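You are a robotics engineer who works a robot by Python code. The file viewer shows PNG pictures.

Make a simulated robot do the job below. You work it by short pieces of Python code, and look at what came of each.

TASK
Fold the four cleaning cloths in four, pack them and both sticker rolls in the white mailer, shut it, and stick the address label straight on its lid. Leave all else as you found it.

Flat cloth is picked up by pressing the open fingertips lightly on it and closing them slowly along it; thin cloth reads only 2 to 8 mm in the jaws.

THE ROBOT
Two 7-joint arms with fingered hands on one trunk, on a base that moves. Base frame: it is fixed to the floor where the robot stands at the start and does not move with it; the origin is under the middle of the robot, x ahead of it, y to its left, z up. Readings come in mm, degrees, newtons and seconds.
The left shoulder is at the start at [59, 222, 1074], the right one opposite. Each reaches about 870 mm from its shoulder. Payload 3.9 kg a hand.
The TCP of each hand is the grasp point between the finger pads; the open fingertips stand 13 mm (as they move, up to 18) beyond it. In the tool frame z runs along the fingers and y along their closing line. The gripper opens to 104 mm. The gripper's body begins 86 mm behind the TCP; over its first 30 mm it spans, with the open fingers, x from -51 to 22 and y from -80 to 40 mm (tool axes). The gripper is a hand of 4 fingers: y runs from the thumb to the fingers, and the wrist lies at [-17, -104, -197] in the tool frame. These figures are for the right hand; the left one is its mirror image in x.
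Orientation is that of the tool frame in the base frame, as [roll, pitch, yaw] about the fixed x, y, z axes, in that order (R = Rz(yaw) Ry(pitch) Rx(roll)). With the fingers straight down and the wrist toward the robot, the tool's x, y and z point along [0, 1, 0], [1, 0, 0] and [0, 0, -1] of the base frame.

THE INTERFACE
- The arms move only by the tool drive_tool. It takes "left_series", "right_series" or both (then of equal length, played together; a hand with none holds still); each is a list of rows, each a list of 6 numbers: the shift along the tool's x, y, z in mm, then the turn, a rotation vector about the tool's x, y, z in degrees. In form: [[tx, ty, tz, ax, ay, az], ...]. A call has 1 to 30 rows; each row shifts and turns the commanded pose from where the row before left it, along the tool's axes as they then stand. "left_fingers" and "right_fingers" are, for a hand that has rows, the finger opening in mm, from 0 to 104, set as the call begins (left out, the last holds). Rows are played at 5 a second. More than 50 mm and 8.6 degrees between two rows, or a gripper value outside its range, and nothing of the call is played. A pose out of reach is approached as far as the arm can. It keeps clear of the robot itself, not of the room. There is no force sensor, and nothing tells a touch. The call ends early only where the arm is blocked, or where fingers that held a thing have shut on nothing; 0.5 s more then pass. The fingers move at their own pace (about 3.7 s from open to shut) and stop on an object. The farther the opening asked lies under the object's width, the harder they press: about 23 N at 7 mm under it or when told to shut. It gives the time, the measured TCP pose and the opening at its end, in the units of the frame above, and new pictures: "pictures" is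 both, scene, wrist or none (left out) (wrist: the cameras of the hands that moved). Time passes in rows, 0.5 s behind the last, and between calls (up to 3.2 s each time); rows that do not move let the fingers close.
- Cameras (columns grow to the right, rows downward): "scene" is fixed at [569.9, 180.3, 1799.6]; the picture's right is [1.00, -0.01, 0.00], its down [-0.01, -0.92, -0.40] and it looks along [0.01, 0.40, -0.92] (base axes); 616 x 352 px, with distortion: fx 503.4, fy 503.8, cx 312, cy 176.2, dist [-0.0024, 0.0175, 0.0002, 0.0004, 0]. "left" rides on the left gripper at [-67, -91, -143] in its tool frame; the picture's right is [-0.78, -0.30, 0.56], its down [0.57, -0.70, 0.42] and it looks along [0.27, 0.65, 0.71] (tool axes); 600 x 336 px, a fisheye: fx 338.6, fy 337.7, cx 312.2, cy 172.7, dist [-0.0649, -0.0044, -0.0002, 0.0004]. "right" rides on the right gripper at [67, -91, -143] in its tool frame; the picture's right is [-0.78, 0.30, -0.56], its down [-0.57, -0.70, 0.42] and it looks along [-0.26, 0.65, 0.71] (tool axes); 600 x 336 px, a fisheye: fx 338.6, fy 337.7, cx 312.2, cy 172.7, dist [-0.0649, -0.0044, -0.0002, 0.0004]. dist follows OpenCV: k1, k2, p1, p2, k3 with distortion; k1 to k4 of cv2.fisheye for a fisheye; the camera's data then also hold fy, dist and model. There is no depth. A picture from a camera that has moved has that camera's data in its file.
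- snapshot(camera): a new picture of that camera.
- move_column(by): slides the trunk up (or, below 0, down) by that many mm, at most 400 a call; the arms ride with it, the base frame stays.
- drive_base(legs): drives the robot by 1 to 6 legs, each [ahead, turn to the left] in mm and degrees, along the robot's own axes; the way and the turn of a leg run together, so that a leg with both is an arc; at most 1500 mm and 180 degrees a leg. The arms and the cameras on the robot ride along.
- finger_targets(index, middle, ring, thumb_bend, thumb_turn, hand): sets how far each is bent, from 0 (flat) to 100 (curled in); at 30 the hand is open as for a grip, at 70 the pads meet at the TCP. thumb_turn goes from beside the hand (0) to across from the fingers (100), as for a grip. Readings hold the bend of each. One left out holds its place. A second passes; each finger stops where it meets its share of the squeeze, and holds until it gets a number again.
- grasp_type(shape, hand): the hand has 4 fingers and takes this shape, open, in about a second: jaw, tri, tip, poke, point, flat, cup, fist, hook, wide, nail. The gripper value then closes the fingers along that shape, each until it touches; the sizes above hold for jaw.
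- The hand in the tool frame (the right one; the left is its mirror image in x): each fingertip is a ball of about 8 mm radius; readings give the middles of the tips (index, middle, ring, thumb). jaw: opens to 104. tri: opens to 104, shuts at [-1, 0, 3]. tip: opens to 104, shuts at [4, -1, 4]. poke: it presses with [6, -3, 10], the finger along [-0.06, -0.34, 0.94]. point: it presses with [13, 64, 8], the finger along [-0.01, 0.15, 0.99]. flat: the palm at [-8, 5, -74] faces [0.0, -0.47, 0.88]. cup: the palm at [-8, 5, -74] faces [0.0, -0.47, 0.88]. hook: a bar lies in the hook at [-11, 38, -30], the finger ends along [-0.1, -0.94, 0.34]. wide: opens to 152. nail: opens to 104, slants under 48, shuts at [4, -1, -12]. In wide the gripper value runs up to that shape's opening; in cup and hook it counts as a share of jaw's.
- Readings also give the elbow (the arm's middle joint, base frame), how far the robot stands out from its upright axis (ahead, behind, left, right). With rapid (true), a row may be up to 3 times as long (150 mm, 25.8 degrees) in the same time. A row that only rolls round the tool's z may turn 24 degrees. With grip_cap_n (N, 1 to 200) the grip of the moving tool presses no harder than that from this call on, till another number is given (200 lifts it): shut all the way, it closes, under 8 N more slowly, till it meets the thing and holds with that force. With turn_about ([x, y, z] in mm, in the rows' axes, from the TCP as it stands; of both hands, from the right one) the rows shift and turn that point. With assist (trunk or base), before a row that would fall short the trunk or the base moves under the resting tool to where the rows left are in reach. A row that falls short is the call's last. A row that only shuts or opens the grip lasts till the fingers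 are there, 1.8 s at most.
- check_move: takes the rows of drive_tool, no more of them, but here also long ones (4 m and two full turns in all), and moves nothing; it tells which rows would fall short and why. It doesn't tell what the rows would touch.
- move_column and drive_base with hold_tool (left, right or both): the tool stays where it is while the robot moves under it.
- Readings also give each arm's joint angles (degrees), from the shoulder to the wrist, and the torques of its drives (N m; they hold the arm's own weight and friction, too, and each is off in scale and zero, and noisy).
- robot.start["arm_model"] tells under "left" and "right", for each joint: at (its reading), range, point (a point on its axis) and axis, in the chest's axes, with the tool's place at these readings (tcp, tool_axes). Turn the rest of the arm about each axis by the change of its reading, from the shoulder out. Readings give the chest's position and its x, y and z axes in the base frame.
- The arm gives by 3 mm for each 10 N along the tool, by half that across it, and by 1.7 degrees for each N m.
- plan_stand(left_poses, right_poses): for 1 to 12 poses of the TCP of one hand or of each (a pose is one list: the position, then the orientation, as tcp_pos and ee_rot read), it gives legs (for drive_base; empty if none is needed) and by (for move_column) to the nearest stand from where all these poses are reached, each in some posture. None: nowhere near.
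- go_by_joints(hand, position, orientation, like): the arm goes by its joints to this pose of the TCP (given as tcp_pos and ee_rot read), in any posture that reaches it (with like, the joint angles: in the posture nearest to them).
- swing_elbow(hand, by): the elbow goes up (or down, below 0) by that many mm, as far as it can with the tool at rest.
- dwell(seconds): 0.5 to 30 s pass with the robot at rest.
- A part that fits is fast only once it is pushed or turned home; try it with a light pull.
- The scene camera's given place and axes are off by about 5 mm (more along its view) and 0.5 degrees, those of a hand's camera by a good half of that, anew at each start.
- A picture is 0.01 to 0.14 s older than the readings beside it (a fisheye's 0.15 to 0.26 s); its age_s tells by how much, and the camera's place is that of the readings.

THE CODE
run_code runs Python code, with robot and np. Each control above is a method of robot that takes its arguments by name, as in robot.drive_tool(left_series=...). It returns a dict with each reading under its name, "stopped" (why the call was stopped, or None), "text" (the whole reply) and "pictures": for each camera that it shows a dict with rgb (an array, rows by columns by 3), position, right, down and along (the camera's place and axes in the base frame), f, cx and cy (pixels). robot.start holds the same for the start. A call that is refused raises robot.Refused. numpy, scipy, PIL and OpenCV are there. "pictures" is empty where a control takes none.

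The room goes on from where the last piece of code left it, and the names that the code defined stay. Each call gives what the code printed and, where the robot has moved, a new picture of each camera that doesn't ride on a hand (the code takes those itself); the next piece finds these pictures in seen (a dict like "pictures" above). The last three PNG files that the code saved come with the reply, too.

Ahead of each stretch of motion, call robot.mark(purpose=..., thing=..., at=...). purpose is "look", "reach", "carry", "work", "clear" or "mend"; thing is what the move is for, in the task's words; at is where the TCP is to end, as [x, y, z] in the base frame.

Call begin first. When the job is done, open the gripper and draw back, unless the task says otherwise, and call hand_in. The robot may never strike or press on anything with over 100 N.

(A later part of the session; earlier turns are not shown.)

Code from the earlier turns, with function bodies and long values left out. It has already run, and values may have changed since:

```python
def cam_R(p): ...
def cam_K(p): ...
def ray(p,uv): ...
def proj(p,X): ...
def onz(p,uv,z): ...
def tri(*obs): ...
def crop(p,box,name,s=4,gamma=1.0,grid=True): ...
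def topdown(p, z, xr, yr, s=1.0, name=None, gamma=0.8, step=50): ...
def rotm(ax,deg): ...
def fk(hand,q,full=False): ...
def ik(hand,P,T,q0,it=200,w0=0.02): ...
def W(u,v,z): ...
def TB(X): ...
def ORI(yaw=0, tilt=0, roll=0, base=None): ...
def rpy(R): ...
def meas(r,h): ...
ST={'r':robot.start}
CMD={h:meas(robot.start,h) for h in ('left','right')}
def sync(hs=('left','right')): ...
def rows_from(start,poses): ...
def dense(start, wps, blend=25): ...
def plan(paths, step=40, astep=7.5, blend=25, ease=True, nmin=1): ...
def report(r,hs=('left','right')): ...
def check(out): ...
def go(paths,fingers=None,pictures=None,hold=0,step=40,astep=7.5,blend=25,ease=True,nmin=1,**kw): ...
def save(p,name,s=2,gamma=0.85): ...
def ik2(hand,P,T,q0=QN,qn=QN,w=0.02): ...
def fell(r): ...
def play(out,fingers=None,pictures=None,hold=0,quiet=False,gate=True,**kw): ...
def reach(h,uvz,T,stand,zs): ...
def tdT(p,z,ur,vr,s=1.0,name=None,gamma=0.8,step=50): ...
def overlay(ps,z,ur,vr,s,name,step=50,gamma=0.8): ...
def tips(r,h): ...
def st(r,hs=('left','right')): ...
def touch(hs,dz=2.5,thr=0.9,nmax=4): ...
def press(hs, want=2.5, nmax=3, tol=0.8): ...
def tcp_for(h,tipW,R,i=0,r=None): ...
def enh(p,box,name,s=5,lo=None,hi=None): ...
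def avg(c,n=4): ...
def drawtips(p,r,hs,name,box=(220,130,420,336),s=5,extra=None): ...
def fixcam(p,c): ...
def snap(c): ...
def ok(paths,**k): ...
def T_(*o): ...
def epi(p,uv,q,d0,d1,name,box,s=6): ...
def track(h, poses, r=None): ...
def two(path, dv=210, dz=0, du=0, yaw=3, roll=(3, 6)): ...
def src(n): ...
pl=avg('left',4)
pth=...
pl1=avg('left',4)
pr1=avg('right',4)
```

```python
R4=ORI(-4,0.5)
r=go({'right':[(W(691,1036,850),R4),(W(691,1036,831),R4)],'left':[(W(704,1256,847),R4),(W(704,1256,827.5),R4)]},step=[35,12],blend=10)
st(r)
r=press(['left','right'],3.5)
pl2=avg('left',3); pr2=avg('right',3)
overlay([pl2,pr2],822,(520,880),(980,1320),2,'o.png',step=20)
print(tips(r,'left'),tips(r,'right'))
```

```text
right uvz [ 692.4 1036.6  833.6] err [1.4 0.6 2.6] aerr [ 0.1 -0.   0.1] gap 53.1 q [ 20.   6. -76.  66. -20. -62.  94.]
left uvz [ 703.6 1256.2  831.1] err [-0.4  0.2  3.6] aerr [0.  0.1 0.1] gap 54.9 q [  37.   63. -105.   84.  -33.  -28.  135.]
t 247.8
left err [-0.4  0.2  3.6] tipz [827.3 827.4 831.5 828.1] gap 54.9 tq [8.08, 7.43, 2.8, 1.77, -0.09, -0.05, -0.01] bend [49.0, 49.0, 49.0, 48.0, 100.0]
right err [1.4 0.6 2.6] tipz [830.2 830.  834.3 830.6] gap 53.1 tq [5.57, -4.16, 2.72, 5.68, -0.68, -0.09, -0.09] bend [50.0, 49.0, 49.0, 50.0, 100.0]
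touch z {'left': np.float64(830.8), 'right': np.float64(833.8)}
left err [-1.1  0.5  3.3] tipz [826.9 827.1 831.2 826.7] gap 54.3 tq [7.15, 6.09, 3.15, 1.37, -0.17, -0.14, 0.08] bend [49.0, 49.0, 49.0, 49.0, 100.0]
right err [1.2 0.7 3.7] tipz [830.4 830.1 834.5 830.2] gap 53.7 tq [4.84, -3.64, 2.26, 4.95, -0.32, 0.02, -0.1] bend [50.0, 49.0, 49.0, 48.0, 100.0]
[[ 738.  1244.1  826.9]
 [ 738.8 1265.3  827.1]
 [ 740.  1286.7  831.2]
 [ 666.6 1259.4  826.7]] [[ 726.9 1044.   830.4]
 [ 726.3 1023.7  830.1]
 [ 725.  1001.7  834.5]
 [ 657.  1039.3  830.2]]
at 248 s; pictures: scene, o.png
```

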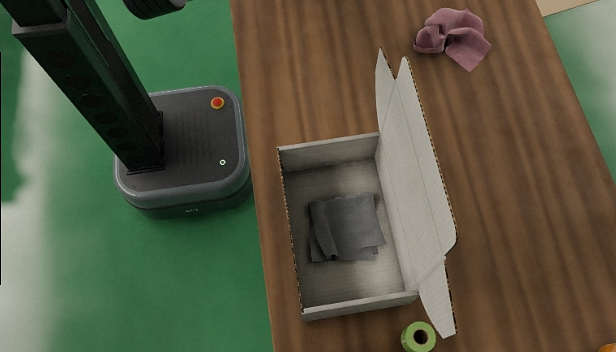

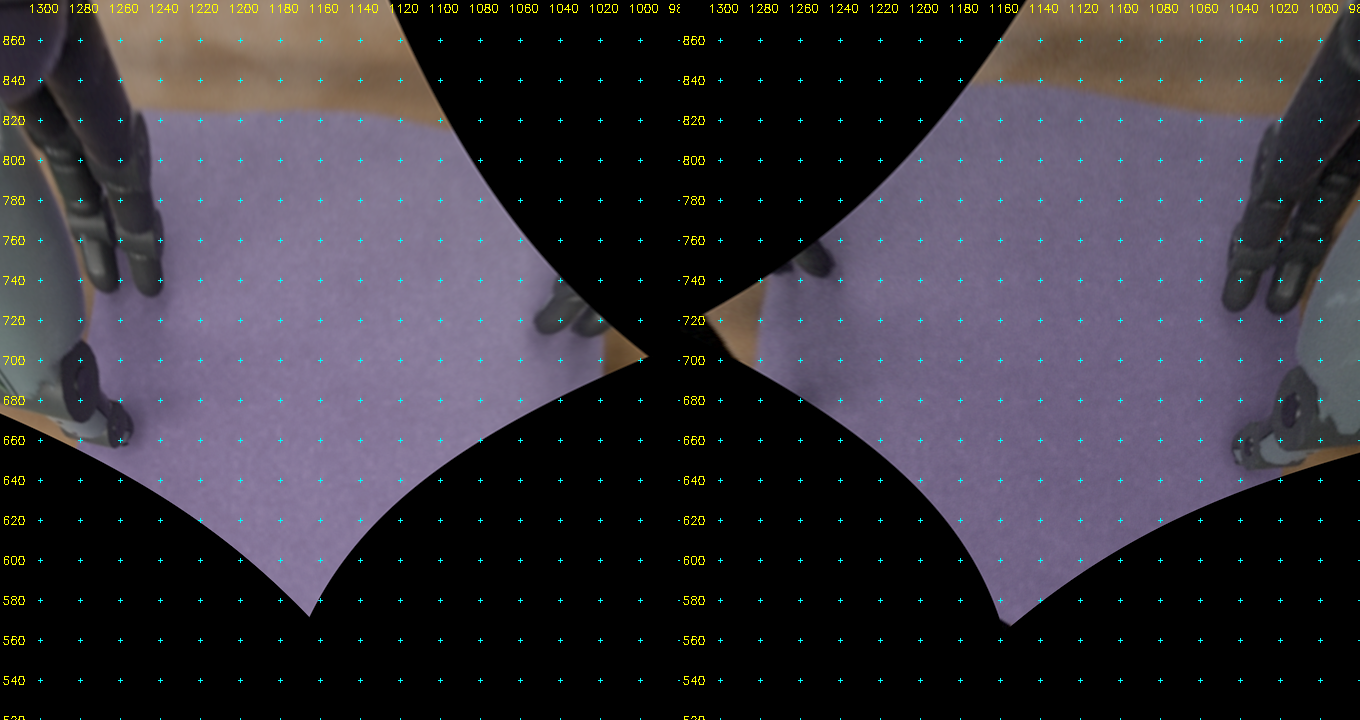

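```python
robot.mark(purpose='work',thing='lilac cleaning cloth',at=W(691,1036,833).tolist())
r=play({'left':[],'right':[]},fingers={'left':0,'right':0},hold=11)
st(r)
pl3=avg('left',3); pr3=avg('right',3)
overlay([pl3,pr3],822,(520,880),(980,1320),2,'o.png',step=20)
crop(pl3,(0,0,600,336),'l.png',2)
crop(pr3,(0,0,600,336),'r.png',2)
```

```text
left uvz [ 703.2 1255.4  832. ] err [-0.8 -0.6  4.5] aerr [-0.1 -0.1  0.1] gap 0.0 q [  37.   63. -105.   84.  -33.  -28.  135.]
right uvz [ 691.2 1037.5  834. ] err [0.2 1.5 3.9] aerr [0.2 0.1 0.1] gap 0.0 q [ 20.   6. -76.  66. -20. -62.  94.]
t 253.4
left err [-0.8 -0.6  4.5] tipz [828.2 826.6 832.  827.2] gap 0.0 tq [7.25, 7.2, 2.66, 0.18, 0.08, -0.17, -0.17] bend [70.0, 71.0, 72.0, 70.0, 100.0]
right err [0.2 1.5 3.9] tipz [829.5 830.4 834.3 830.8] gap 0.0 tq [5.51, -2.87, 2.95, 4.15, -0.56, -0.31, -0.13] bend [71.0, 71.0, 72.0, 69.0, 100.0]
at 253 s; pictures: scene, o.png, l.png, r.png
```

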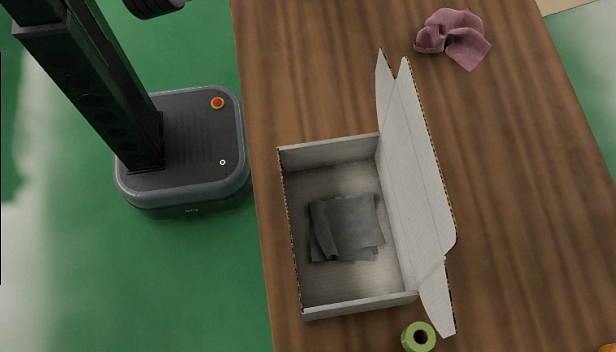

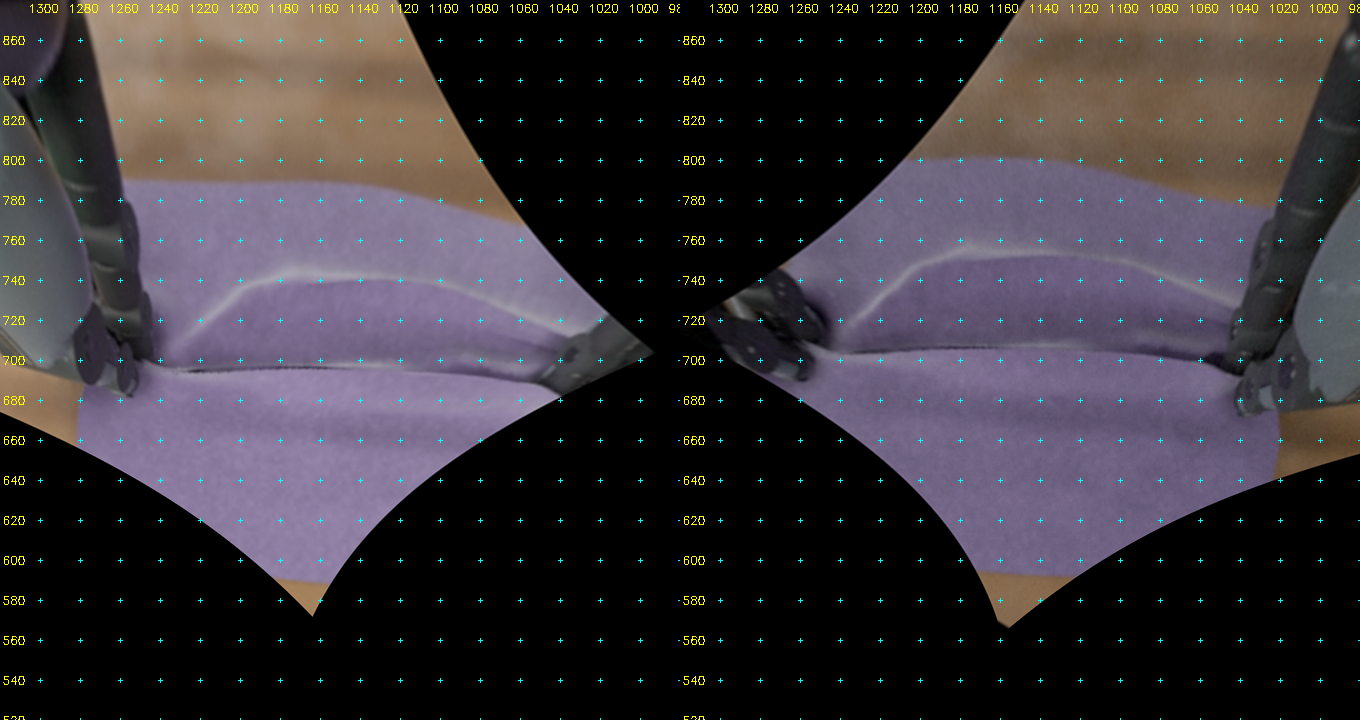

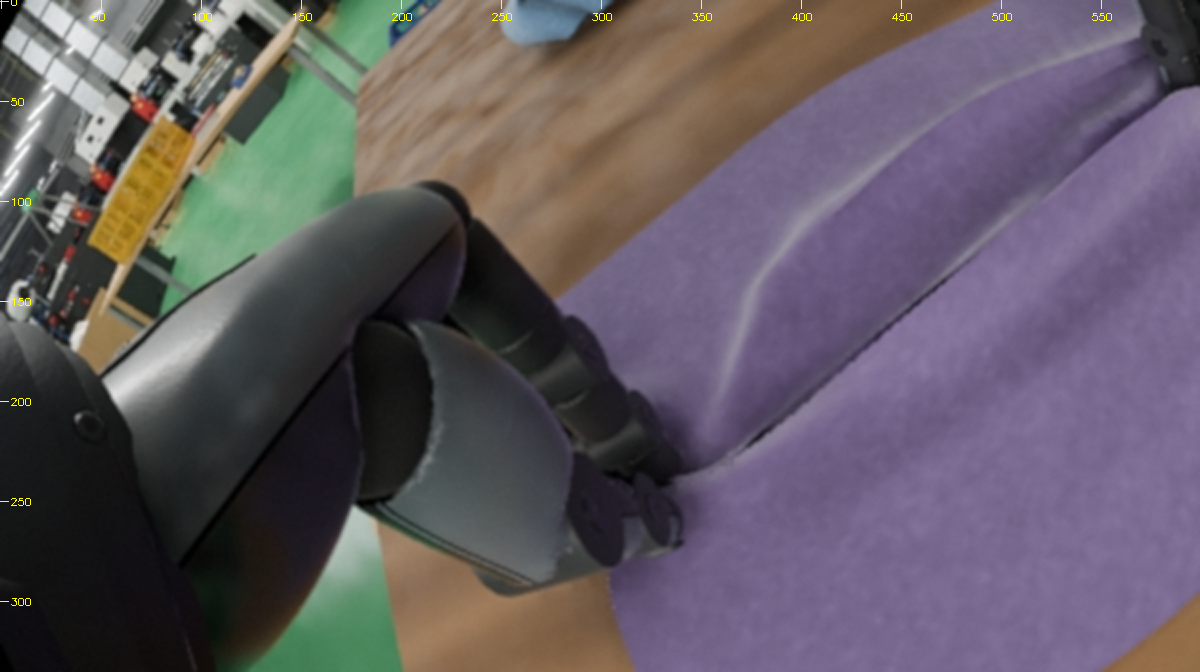

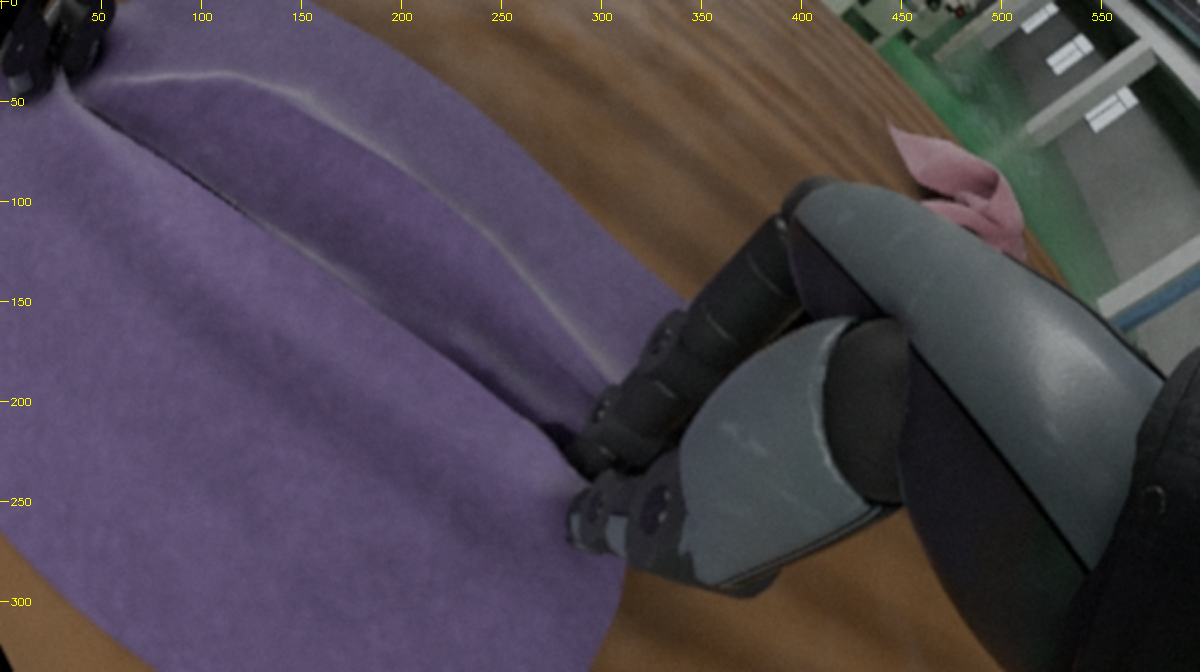

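```python
robot.mark(purpose='carry',thing='lilac cleaning cloth',at=W(760,760,975).tolist())
r=go({'right':[(W(691,1036,870),R4),(W(694,1030,965),ORI(-3,0))],'left':[(W(704,1256,867),R4),(W(705,1250,962),ORI(-3,0))]},step=[14,25],blend=10)
st(r)
pl4=avg('left',3); pr4=avg('right',3)
crop(pl4,(0,0,600,336),'l.png',2)
crop(pr4,(0,0,600,336),'r.png',2)
```

```text
right uvz [ 695.9 1029.6  965.1] err [ 1.9 -0.4  0.1] aerr [-0.1  0.  -0.2] gap 0.0 q [ 20.  14. -70.  96. -13. -81.  81.]
left uvz [ 704.2 1250.7  961.8] err [-0.8  0.7 -0.2] aerr [-0.1 -0.1  0.1] gap 0.0 q [  52.   82. -111.  114.  -15.  -35.  118.]
t 255.6
left err [-0.8  0.7 -0.2] tipz [958.  956.4 961.8 957.1] gap 0.0 tq [8.43, 7.33, 5.09, 2.53, -0.57, -0.38, 0.04] bend [70.0, 71.0, 72.0, 70.0, 100.0]
right err [ 1.9 -0.4  0.1] tipz [960.6 961.5 965.5 961.7] gap 0.0 tq [7.22, -4.38, 4.0, 6.97, -1.45, 0.04, -0.01] bend [71.0, 71.0, 72.0, 70.0, 100.0]
at 256 s; pictures: scene, l.png, r.png
```

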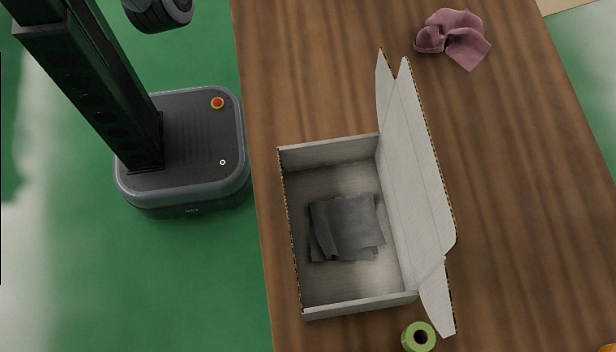

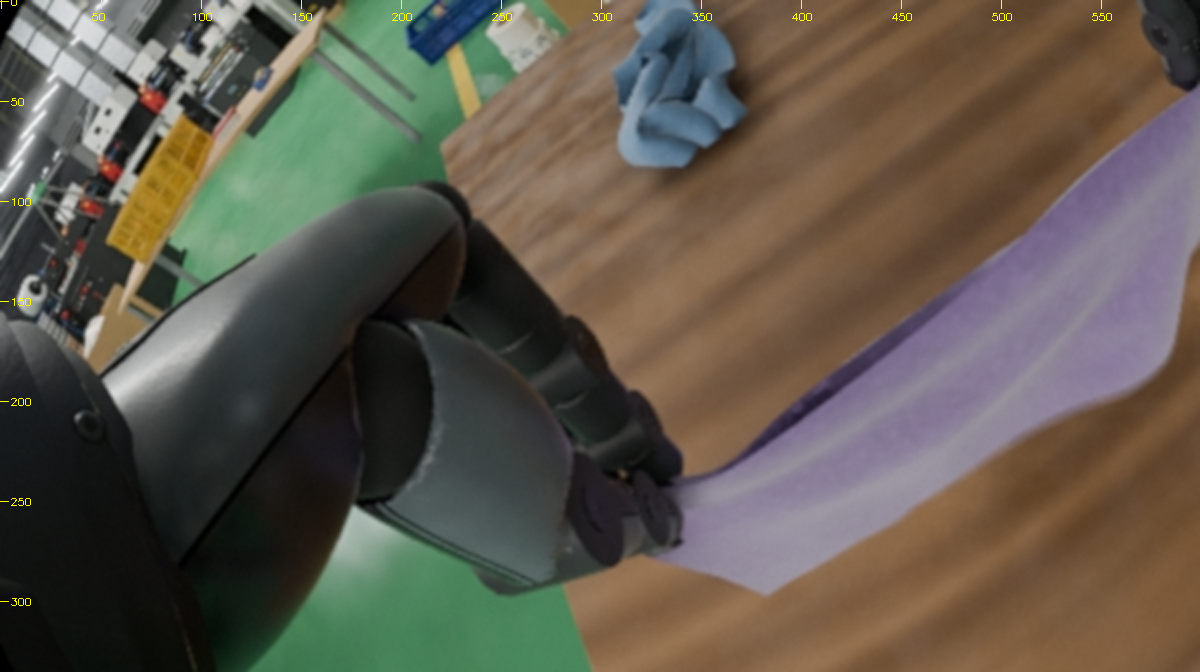

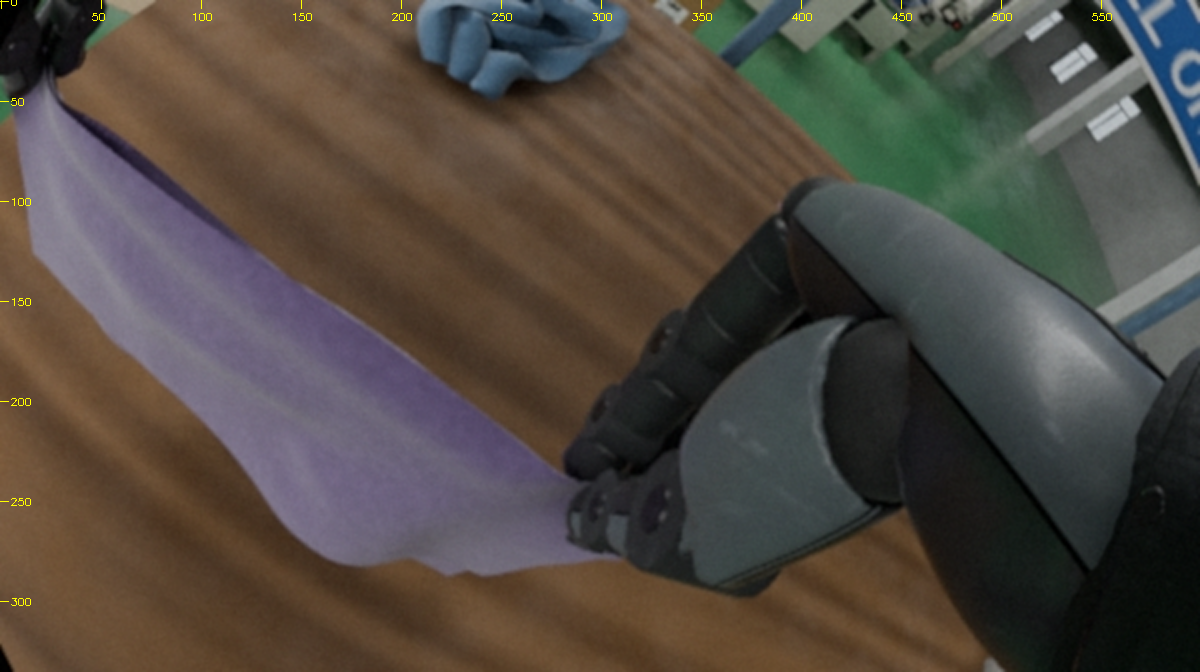

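```python
T_((pl4,(383,297)),(pr4,(17,125)))
T_((pl4,(578,184)),(pr4,(160,278)))
enh(pr4,(130,210,330,310),'a.png',6)
enh(pl4,(440,20,600,240),'b.png',5)
def onu(p,uv,u):
    d=TB(ray(p,uv)); o=TB(p['position']); return (o+d*((u-o[0])/d[:,0])[:,None]).round(1)
print(onu(pr4,[(222,286.5),(243,287),(300,279)],690))
```

```text
[ 692.  1266.2  847.7] [[-0.8, -1.3], [-0.7, 1.1]] dist to right 264 to left 116
[ 662.  1081.   847.6] [[-0.4, -0.6], [-0.3, 0.6]] dist to right 133 to left 209
[[ 690.  1024.5  817.6]
 [ 690.  1015.6  847.5]
 [ 690.  1005.2  921.5]]
at 256 s; pictures: a.png, b.png
```

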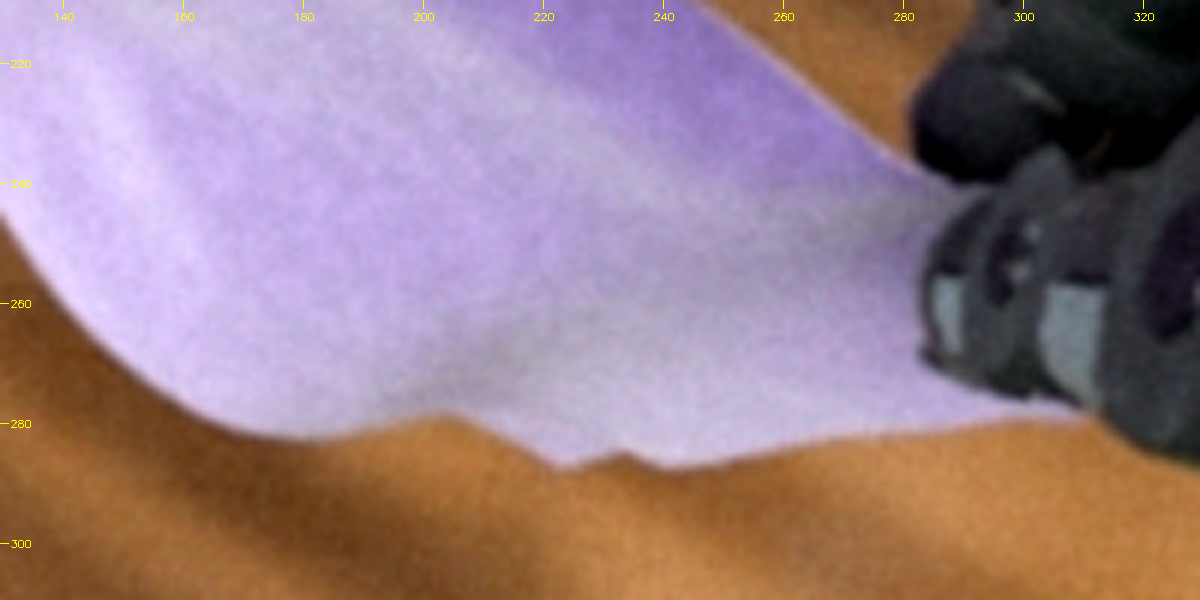

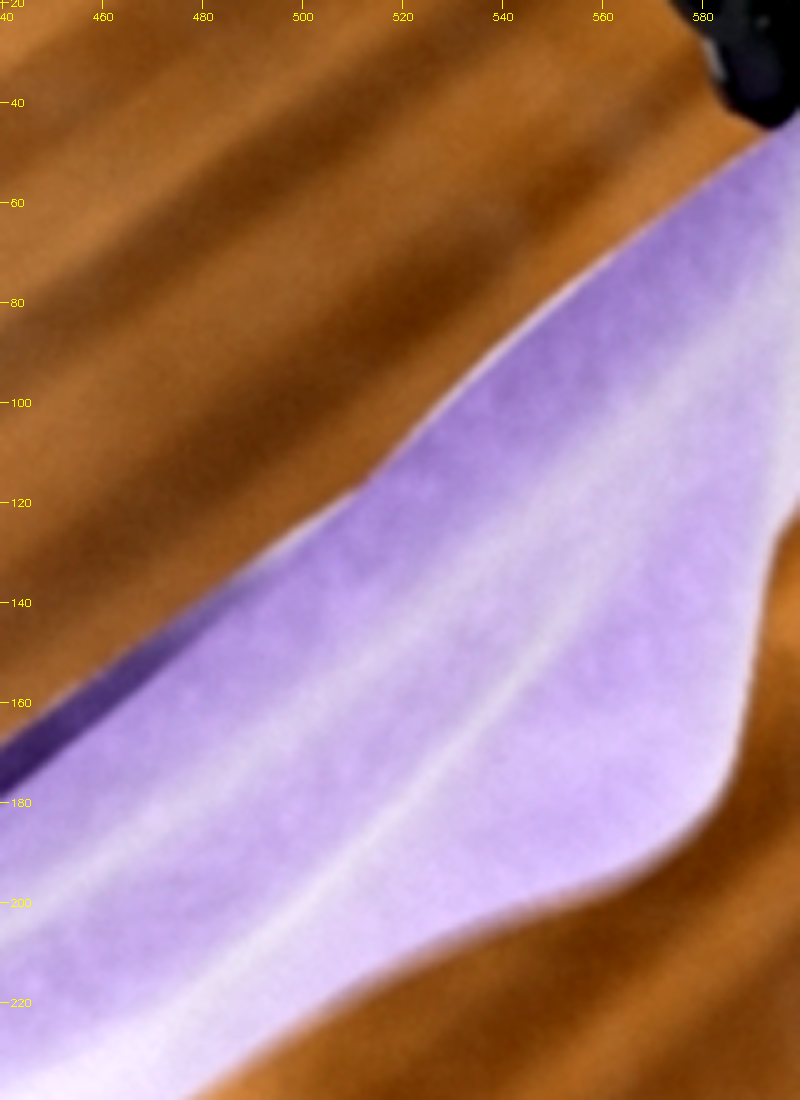

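```python
robot.mark(purpose='work',thing='lilac cleaning cloth',at=W(655,730,846).tolist())
pth=two([(770,960,975,0),(815,850,968,4),(800,842,935,10),(720,840,872,22),(680,840,852,25),(655,840,847,25)],dv=221,dz=-3.5,du=-6,yaw=0,roll=(0,0))
stp=[32,26,18,20,16,12]
print(ok(pth,step=stp,blend=30))
r=go(pth,step=stp,blend=30)
pl5=avg('left',3); pr5=avg('right',3); ps5=avg('scene',3)
overlay([pl5,pr5,ps5],824,(600,840),(690,1000),1.6,'o.png',step=20)
crop(pl5,(0,0,600,336),'l.png',2)
crop(pr5,(0,0,600,336),'r.png',2)
```

```text
ok
left uvz [648.8 951.2 844.4] err [-0.2  0.7  0.9] aerr [-0. -0.  0.] gap 0.0 q [  41.   16. -122.   76.  -22.  -84.  140.]
right uvz [656.6 730.  847.2] err [1.6 0.5 0.2] aerr [-0.2  0.1  0.1] gap 0.0 q [-20.  36. -34.  83. -98. -24. 135.]
t 261.6
at 262 s; pictures: scene, o.png, l.png, r.png
```

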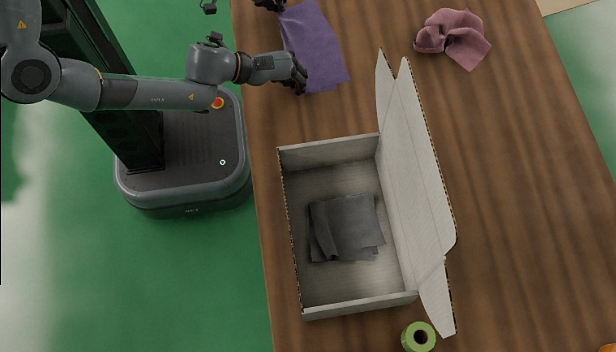

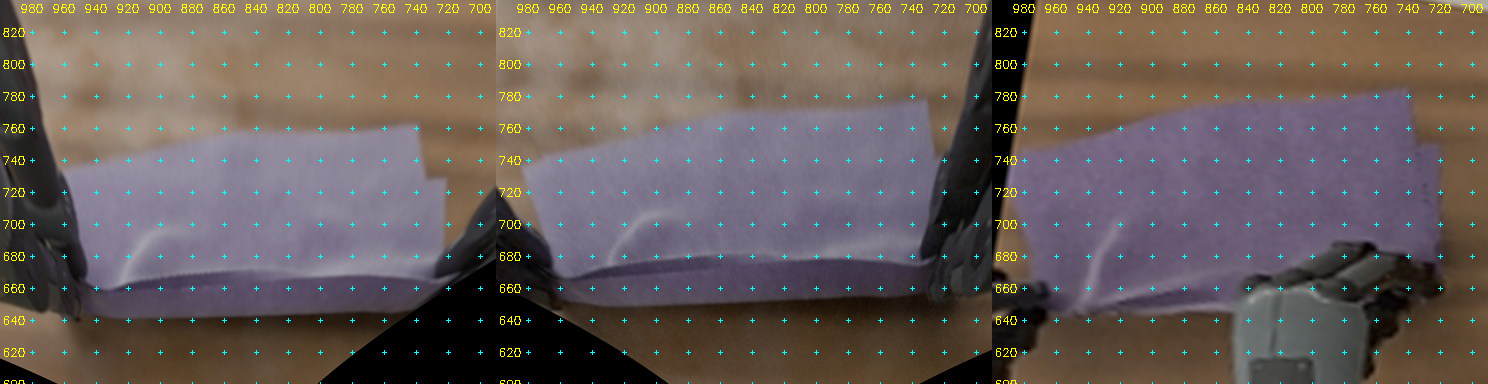

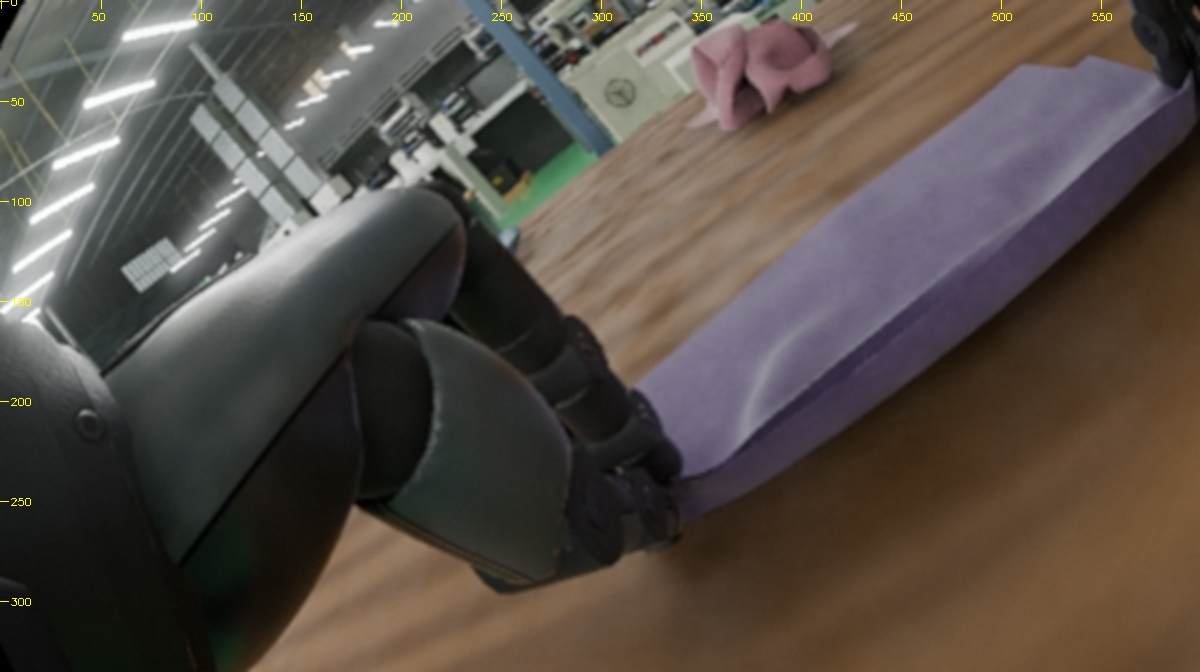

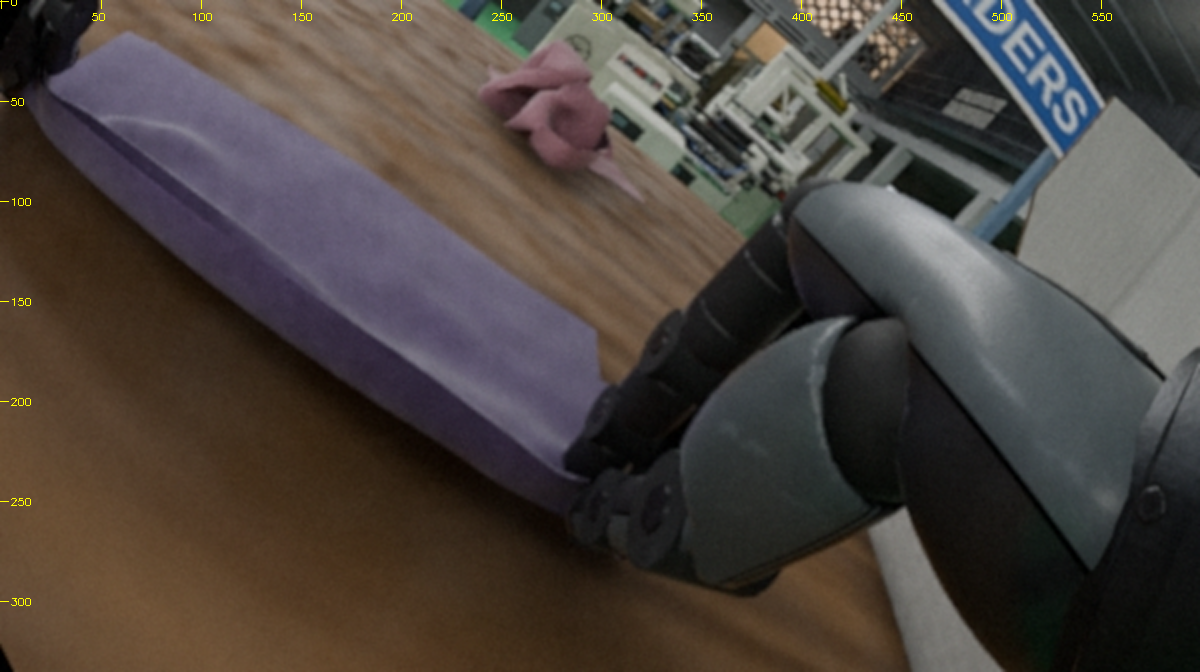

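```python
robot.mark(purpose='clear',thing='lilac cleaning cloth',at=W(660,735,915).tolist())
r=play({'left':[],'right':[]},fingers={'left':24,'right':24},hold=5,quiet=True)
pth={'right':[(W(637,730,866),ORI(0,25)),(W(640,732,900),ORI(0,18)),(W(690,742,925),ORI(0,5))],
     'left':[(W(631,950,862),ORI(0,25)),(W(634,960,900),ORI(-3,18)),(W(670,1030,950),ORI(-12,5))]}
print(ok(pth,step=[14,25,35],blend=20))
r=go(pth,step=[14,25,35],blend=20)
pl6=avg('left',3); pr6=avg('right',3); ps6=avg('scene',3)
overlay([pl6,pr6,ps6],824,(600,840),(690,1000),1.6,'o.png',step=20)
crop(pl6,(0,0,600,336),'l.png',2)
crop(pr6,(0,0,600,336),'r.png',2)
```

```text
ok
right uvz [691.6 741.5 924.9] err [ 1.6 -0.5 -0.1] aerr [-0.1  0.   0. ] gap 24.0 q [-10.  47. -43. 110. -14. -44.  67.]
left uvz [ 670.2 1030.1  951.9] err [0.2 0.1 1.9] aerr [-0.1 -0.1  0.1] gap 26.3 q [  62.   48. -121.  116.  -10.  -62.  123.]
t 266.1
at 266 s; pictures: scene, o.png, l.png, r.png
```

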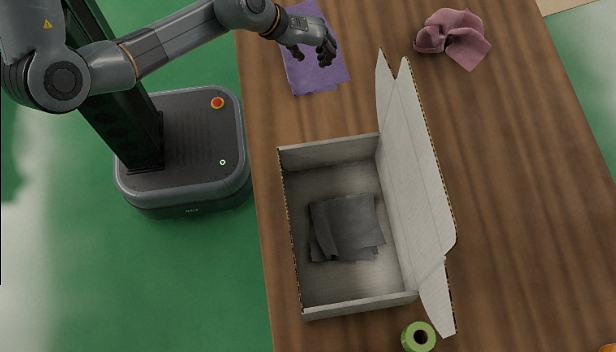

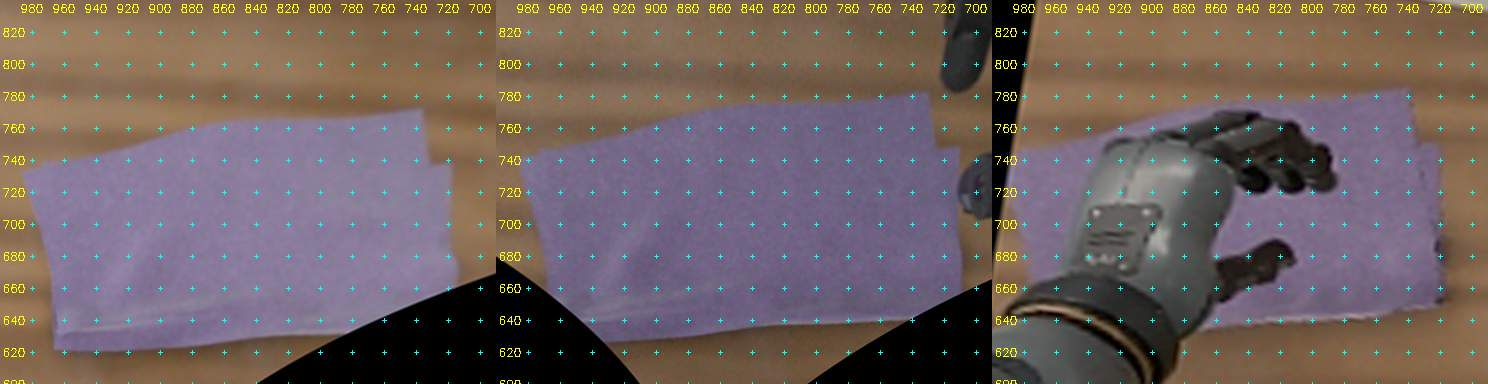

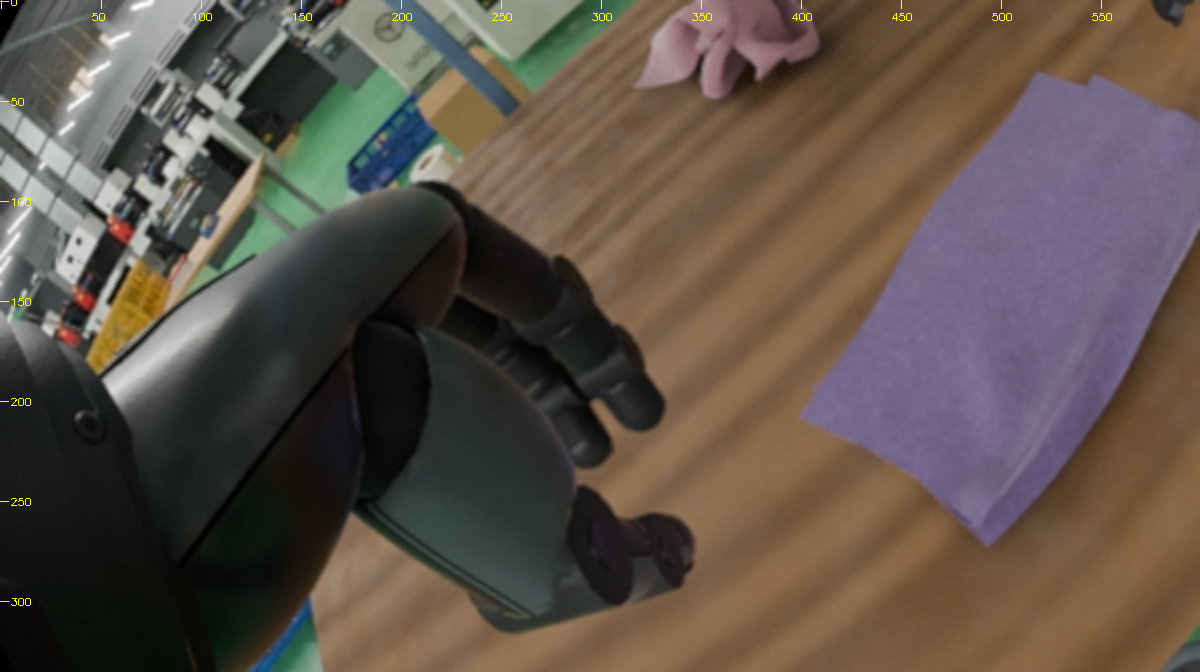

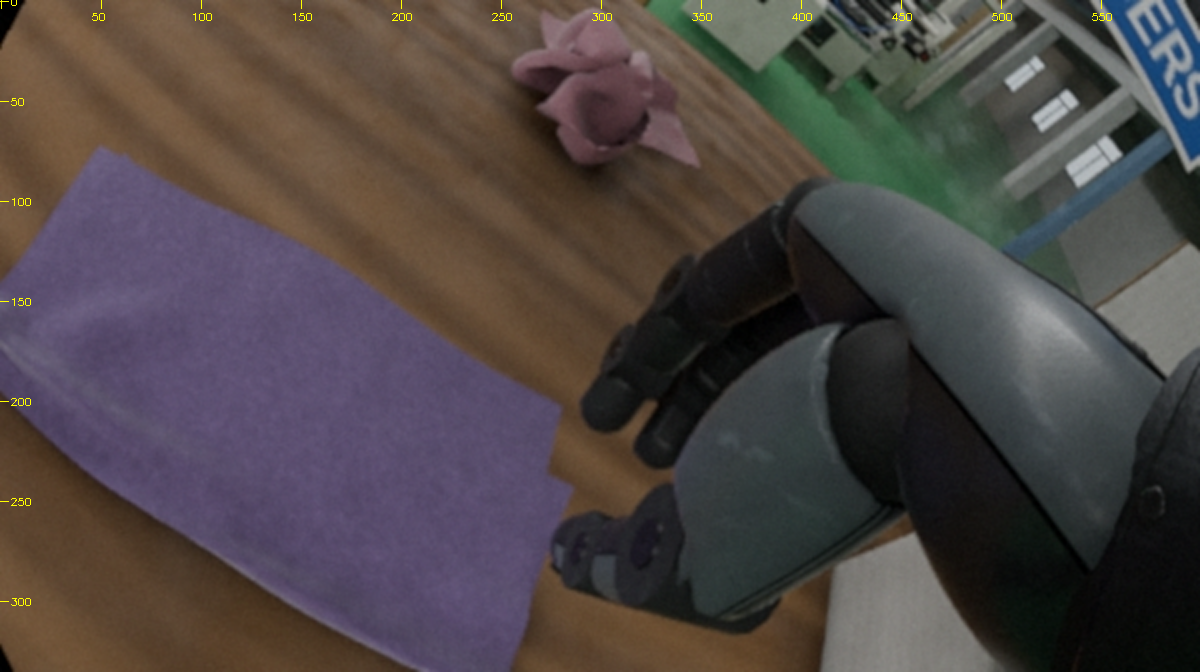

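```python
robot.mark(purpose='work',thing='lilac cleaning cloth',at=W(730,735,838).tolist())
Ra=ORI(5,-15); Rb=ORI(-1.5,-15)
P0=tcp_for('right',W(774.5,741,827.5),Ra,1)
print(TB(P0))
pth={'right':[(P0+[0,0,40],Ra),(P0+[0,0,12],Ra),(P0,Ra)]}
print(ok(pth,step=[30,20,8],blend=15))
r=go(pth,step=[30,20,8],blend=15)
st(r,['right']); print(tips(r,'right'))
pl7=avg('left',3); pr7=avg('right',3)
overlay([pl7,pr7],824,(600,840),(690,1000),2.2,'o.png',step=20)
```

```text
[755.2 750.8 836.8]
ok
right uvz [757.3 751.3 838.9] err [2.  0.6 2.1] aerr [ 0.  -0.1 -0.2] gap 24.0 q [ 17.  39. -55.  82.  23. -48.  46.]
t 268.2
right err [2.  0.6 2.1] tipz [830.7 829.7 833.9 841. ] gap 24.0 tq [7.19, 4.77, 4.5, 4.33, -0.5, 0.05, -0.08] bend [62.0, 61.0, 61.0, 61.0, 100.0]
[[773.4 760.8 830.7]
 [776.5 741.5 829.7]
 [778.8 721.7 833.9]
 [736.6 750.4 841. ]]
at 268 s; pictures: scene, o.png
```

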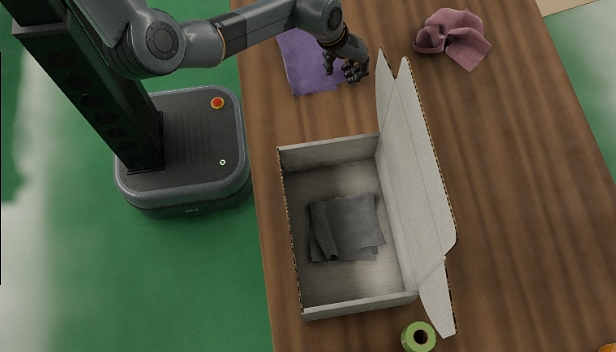

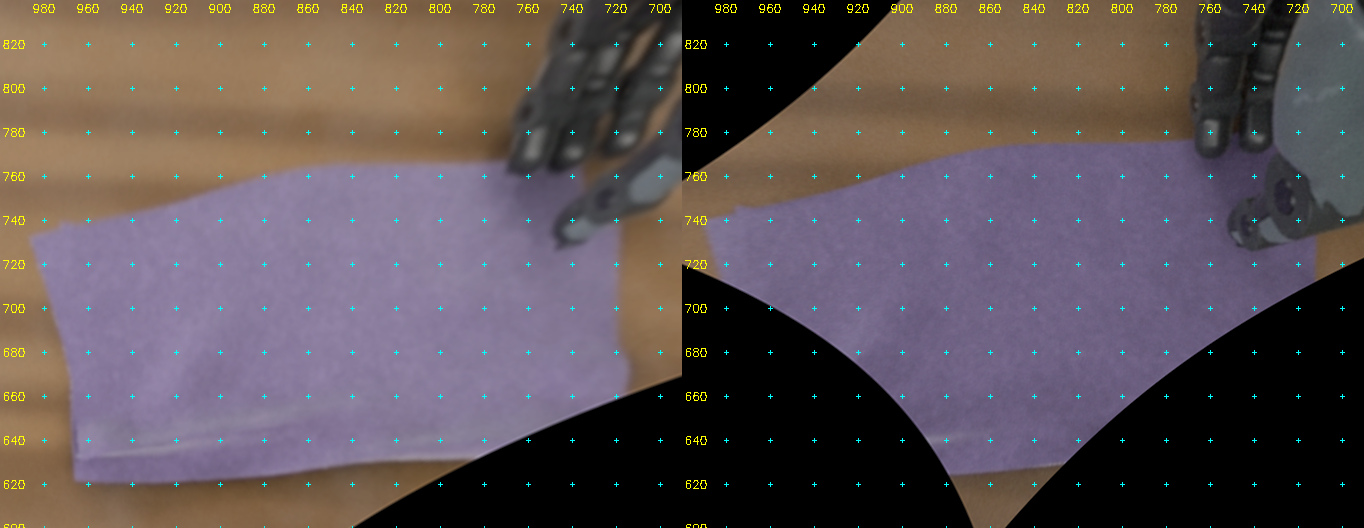

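```python
P1=tcp_for('right',W(774.5-26,741-15,827.5),Rb,1)
r=go({'right':[(P1,Rb)]},step=6)
st(r,['right']); print(tips(r,'right'))
pl8=avg('left',3); pr8=avg('right',3)
overlay([pl8,pr8],824,(600,840),(690,1000),2.2,'o.png',step=20)
crop(pr8,(0,0,600,336),'r.png',2)
```

```text
right uvz [732.6 739.  839.8] err [2.1 1.2 3. ] aerr [ 0.4 -0.2 -0. ] gap 24.4 q [ 12.  40. -52.  87.  18. -50.  53.]
t 269.9
right err [2.1 1.2 3. ] tipz [830.7 830.5 834.6 841.9] gap 24.4 tq [5.81, 5.57, 4.73, 4.15, -0.55, -0.14, -0.15] bend [60.0, 61.0, 61.0, 61.0, 100.0]
[[751.2 747.8 830.7]
 [750.6 727.2 830.5]
 [750.7 707.3 834.6]
 [711.9 740.4 841.9]]
at 270 s; pictures: scene, o.png, r.png
```

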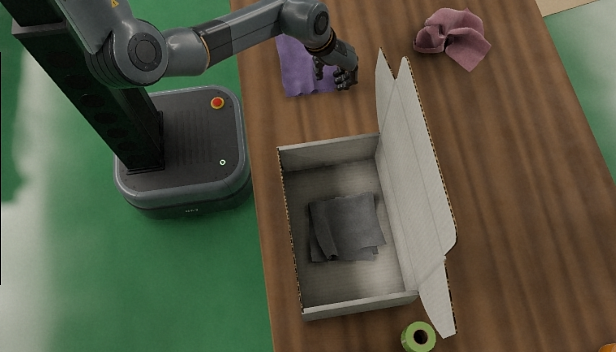

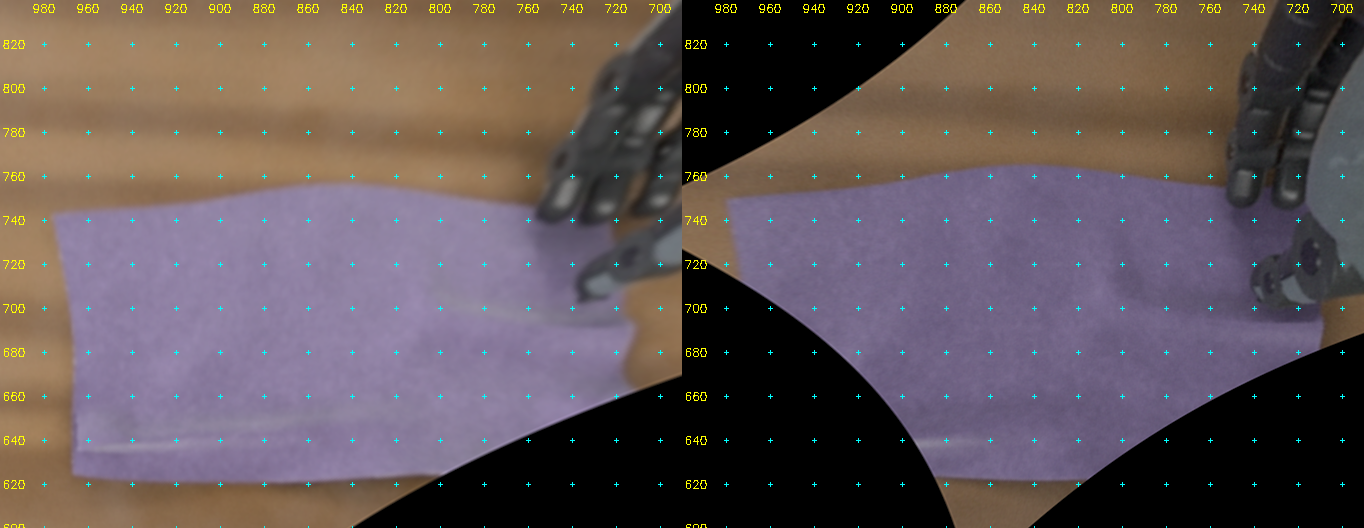

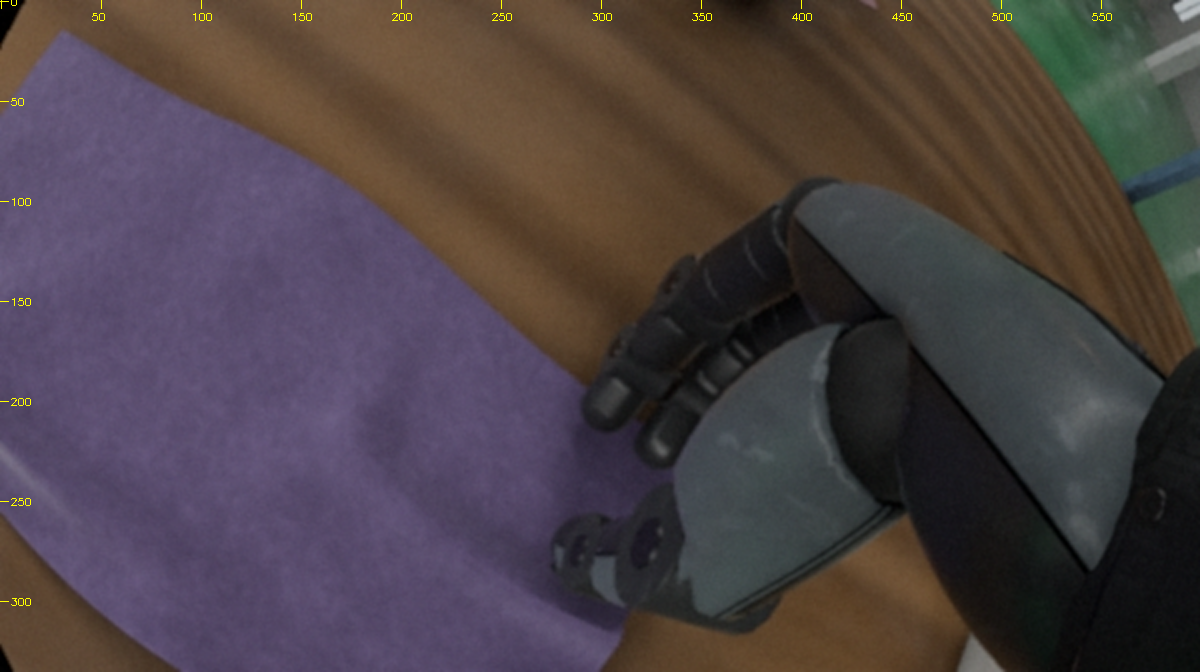

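```python
robot.mark(purpose='reach',thing='lilac cleaning cloth',at=W(690,843,836).tolist())
P=CMD['right'][0]
pth={'right':[(P+[0,0,30],Rb),(W(710,790,905),ORI(45,-8)),(W(690,842,905),ORI(90,0.5))]}
print(ok(pth,step=[15,35,35],blend=25))
print(track('right',plan(pth,step=[15,35,35],blend=25)['right'])[::3].round())
tst={'right':pth['right']+[(W(690,842,834),ORI(90,0.5)),(W(692,842,970),ORI(90,0)),(W(692,680,1070),ORI(88,-15)),(W(696,480,1070),ORI(88,-28)),(W(696,328,1020),ORI(88,-30)),(W(696,308,960),ORI(88,-32)),(W(696,440,856),ORI(90,-25))]}
print(ok(tst))
```

```text
ok
[[ 12.  41. -52.  88.  18. -51.  53.   0.   0.]
 [ 12.  46. -53.  96.  21. -51.  47.   0.   0.]
 [ 15.  52. -58. 102.  29. -42.  29.   0.   0.]
 [ 23.  57. -66. 105.  43. -34.   7.   0.   0.]
 [ 34.  59. -76. 104.  70. -29. -25.   0.   0.]
 [ 38.  55. -76. 100.  91. -35. -56.   0.   0.]]
ok
at 270 s; pictures: scene
```

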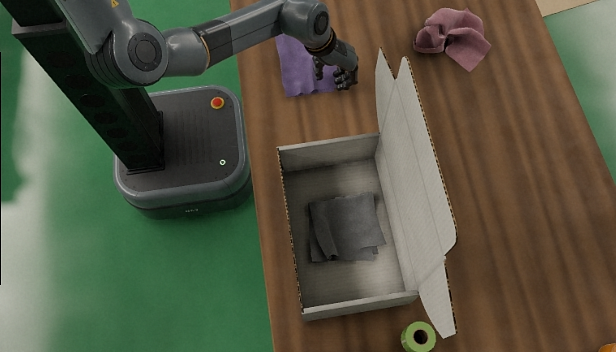

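```python
r=go(pth,fingers={'right':38},step=[15,35,35],blend=25)
pl9=avg('left',3); pr9=avg('right',3); ps9=avg('scene',3)
overlay([pl9,pr9,ps9],824,(600,800),(690,1000),1.7,'o.png',step=20)
crop(pl9,(300,0,600,336),'l.png',3)
enh(ps9,(260,0,380,110),'g.png',7)
```

```text
right uvz [691.3 841.7 905.3] err [ 1.3 -0.3  0.3] aerr [-0.  -0.1 -0.2] gap 37.8 q [ 38.  56. -76. 100.  91. -35. -56.]
t 273.3
at 273 s; pictures: scene, o.png, l.png, g.png
```

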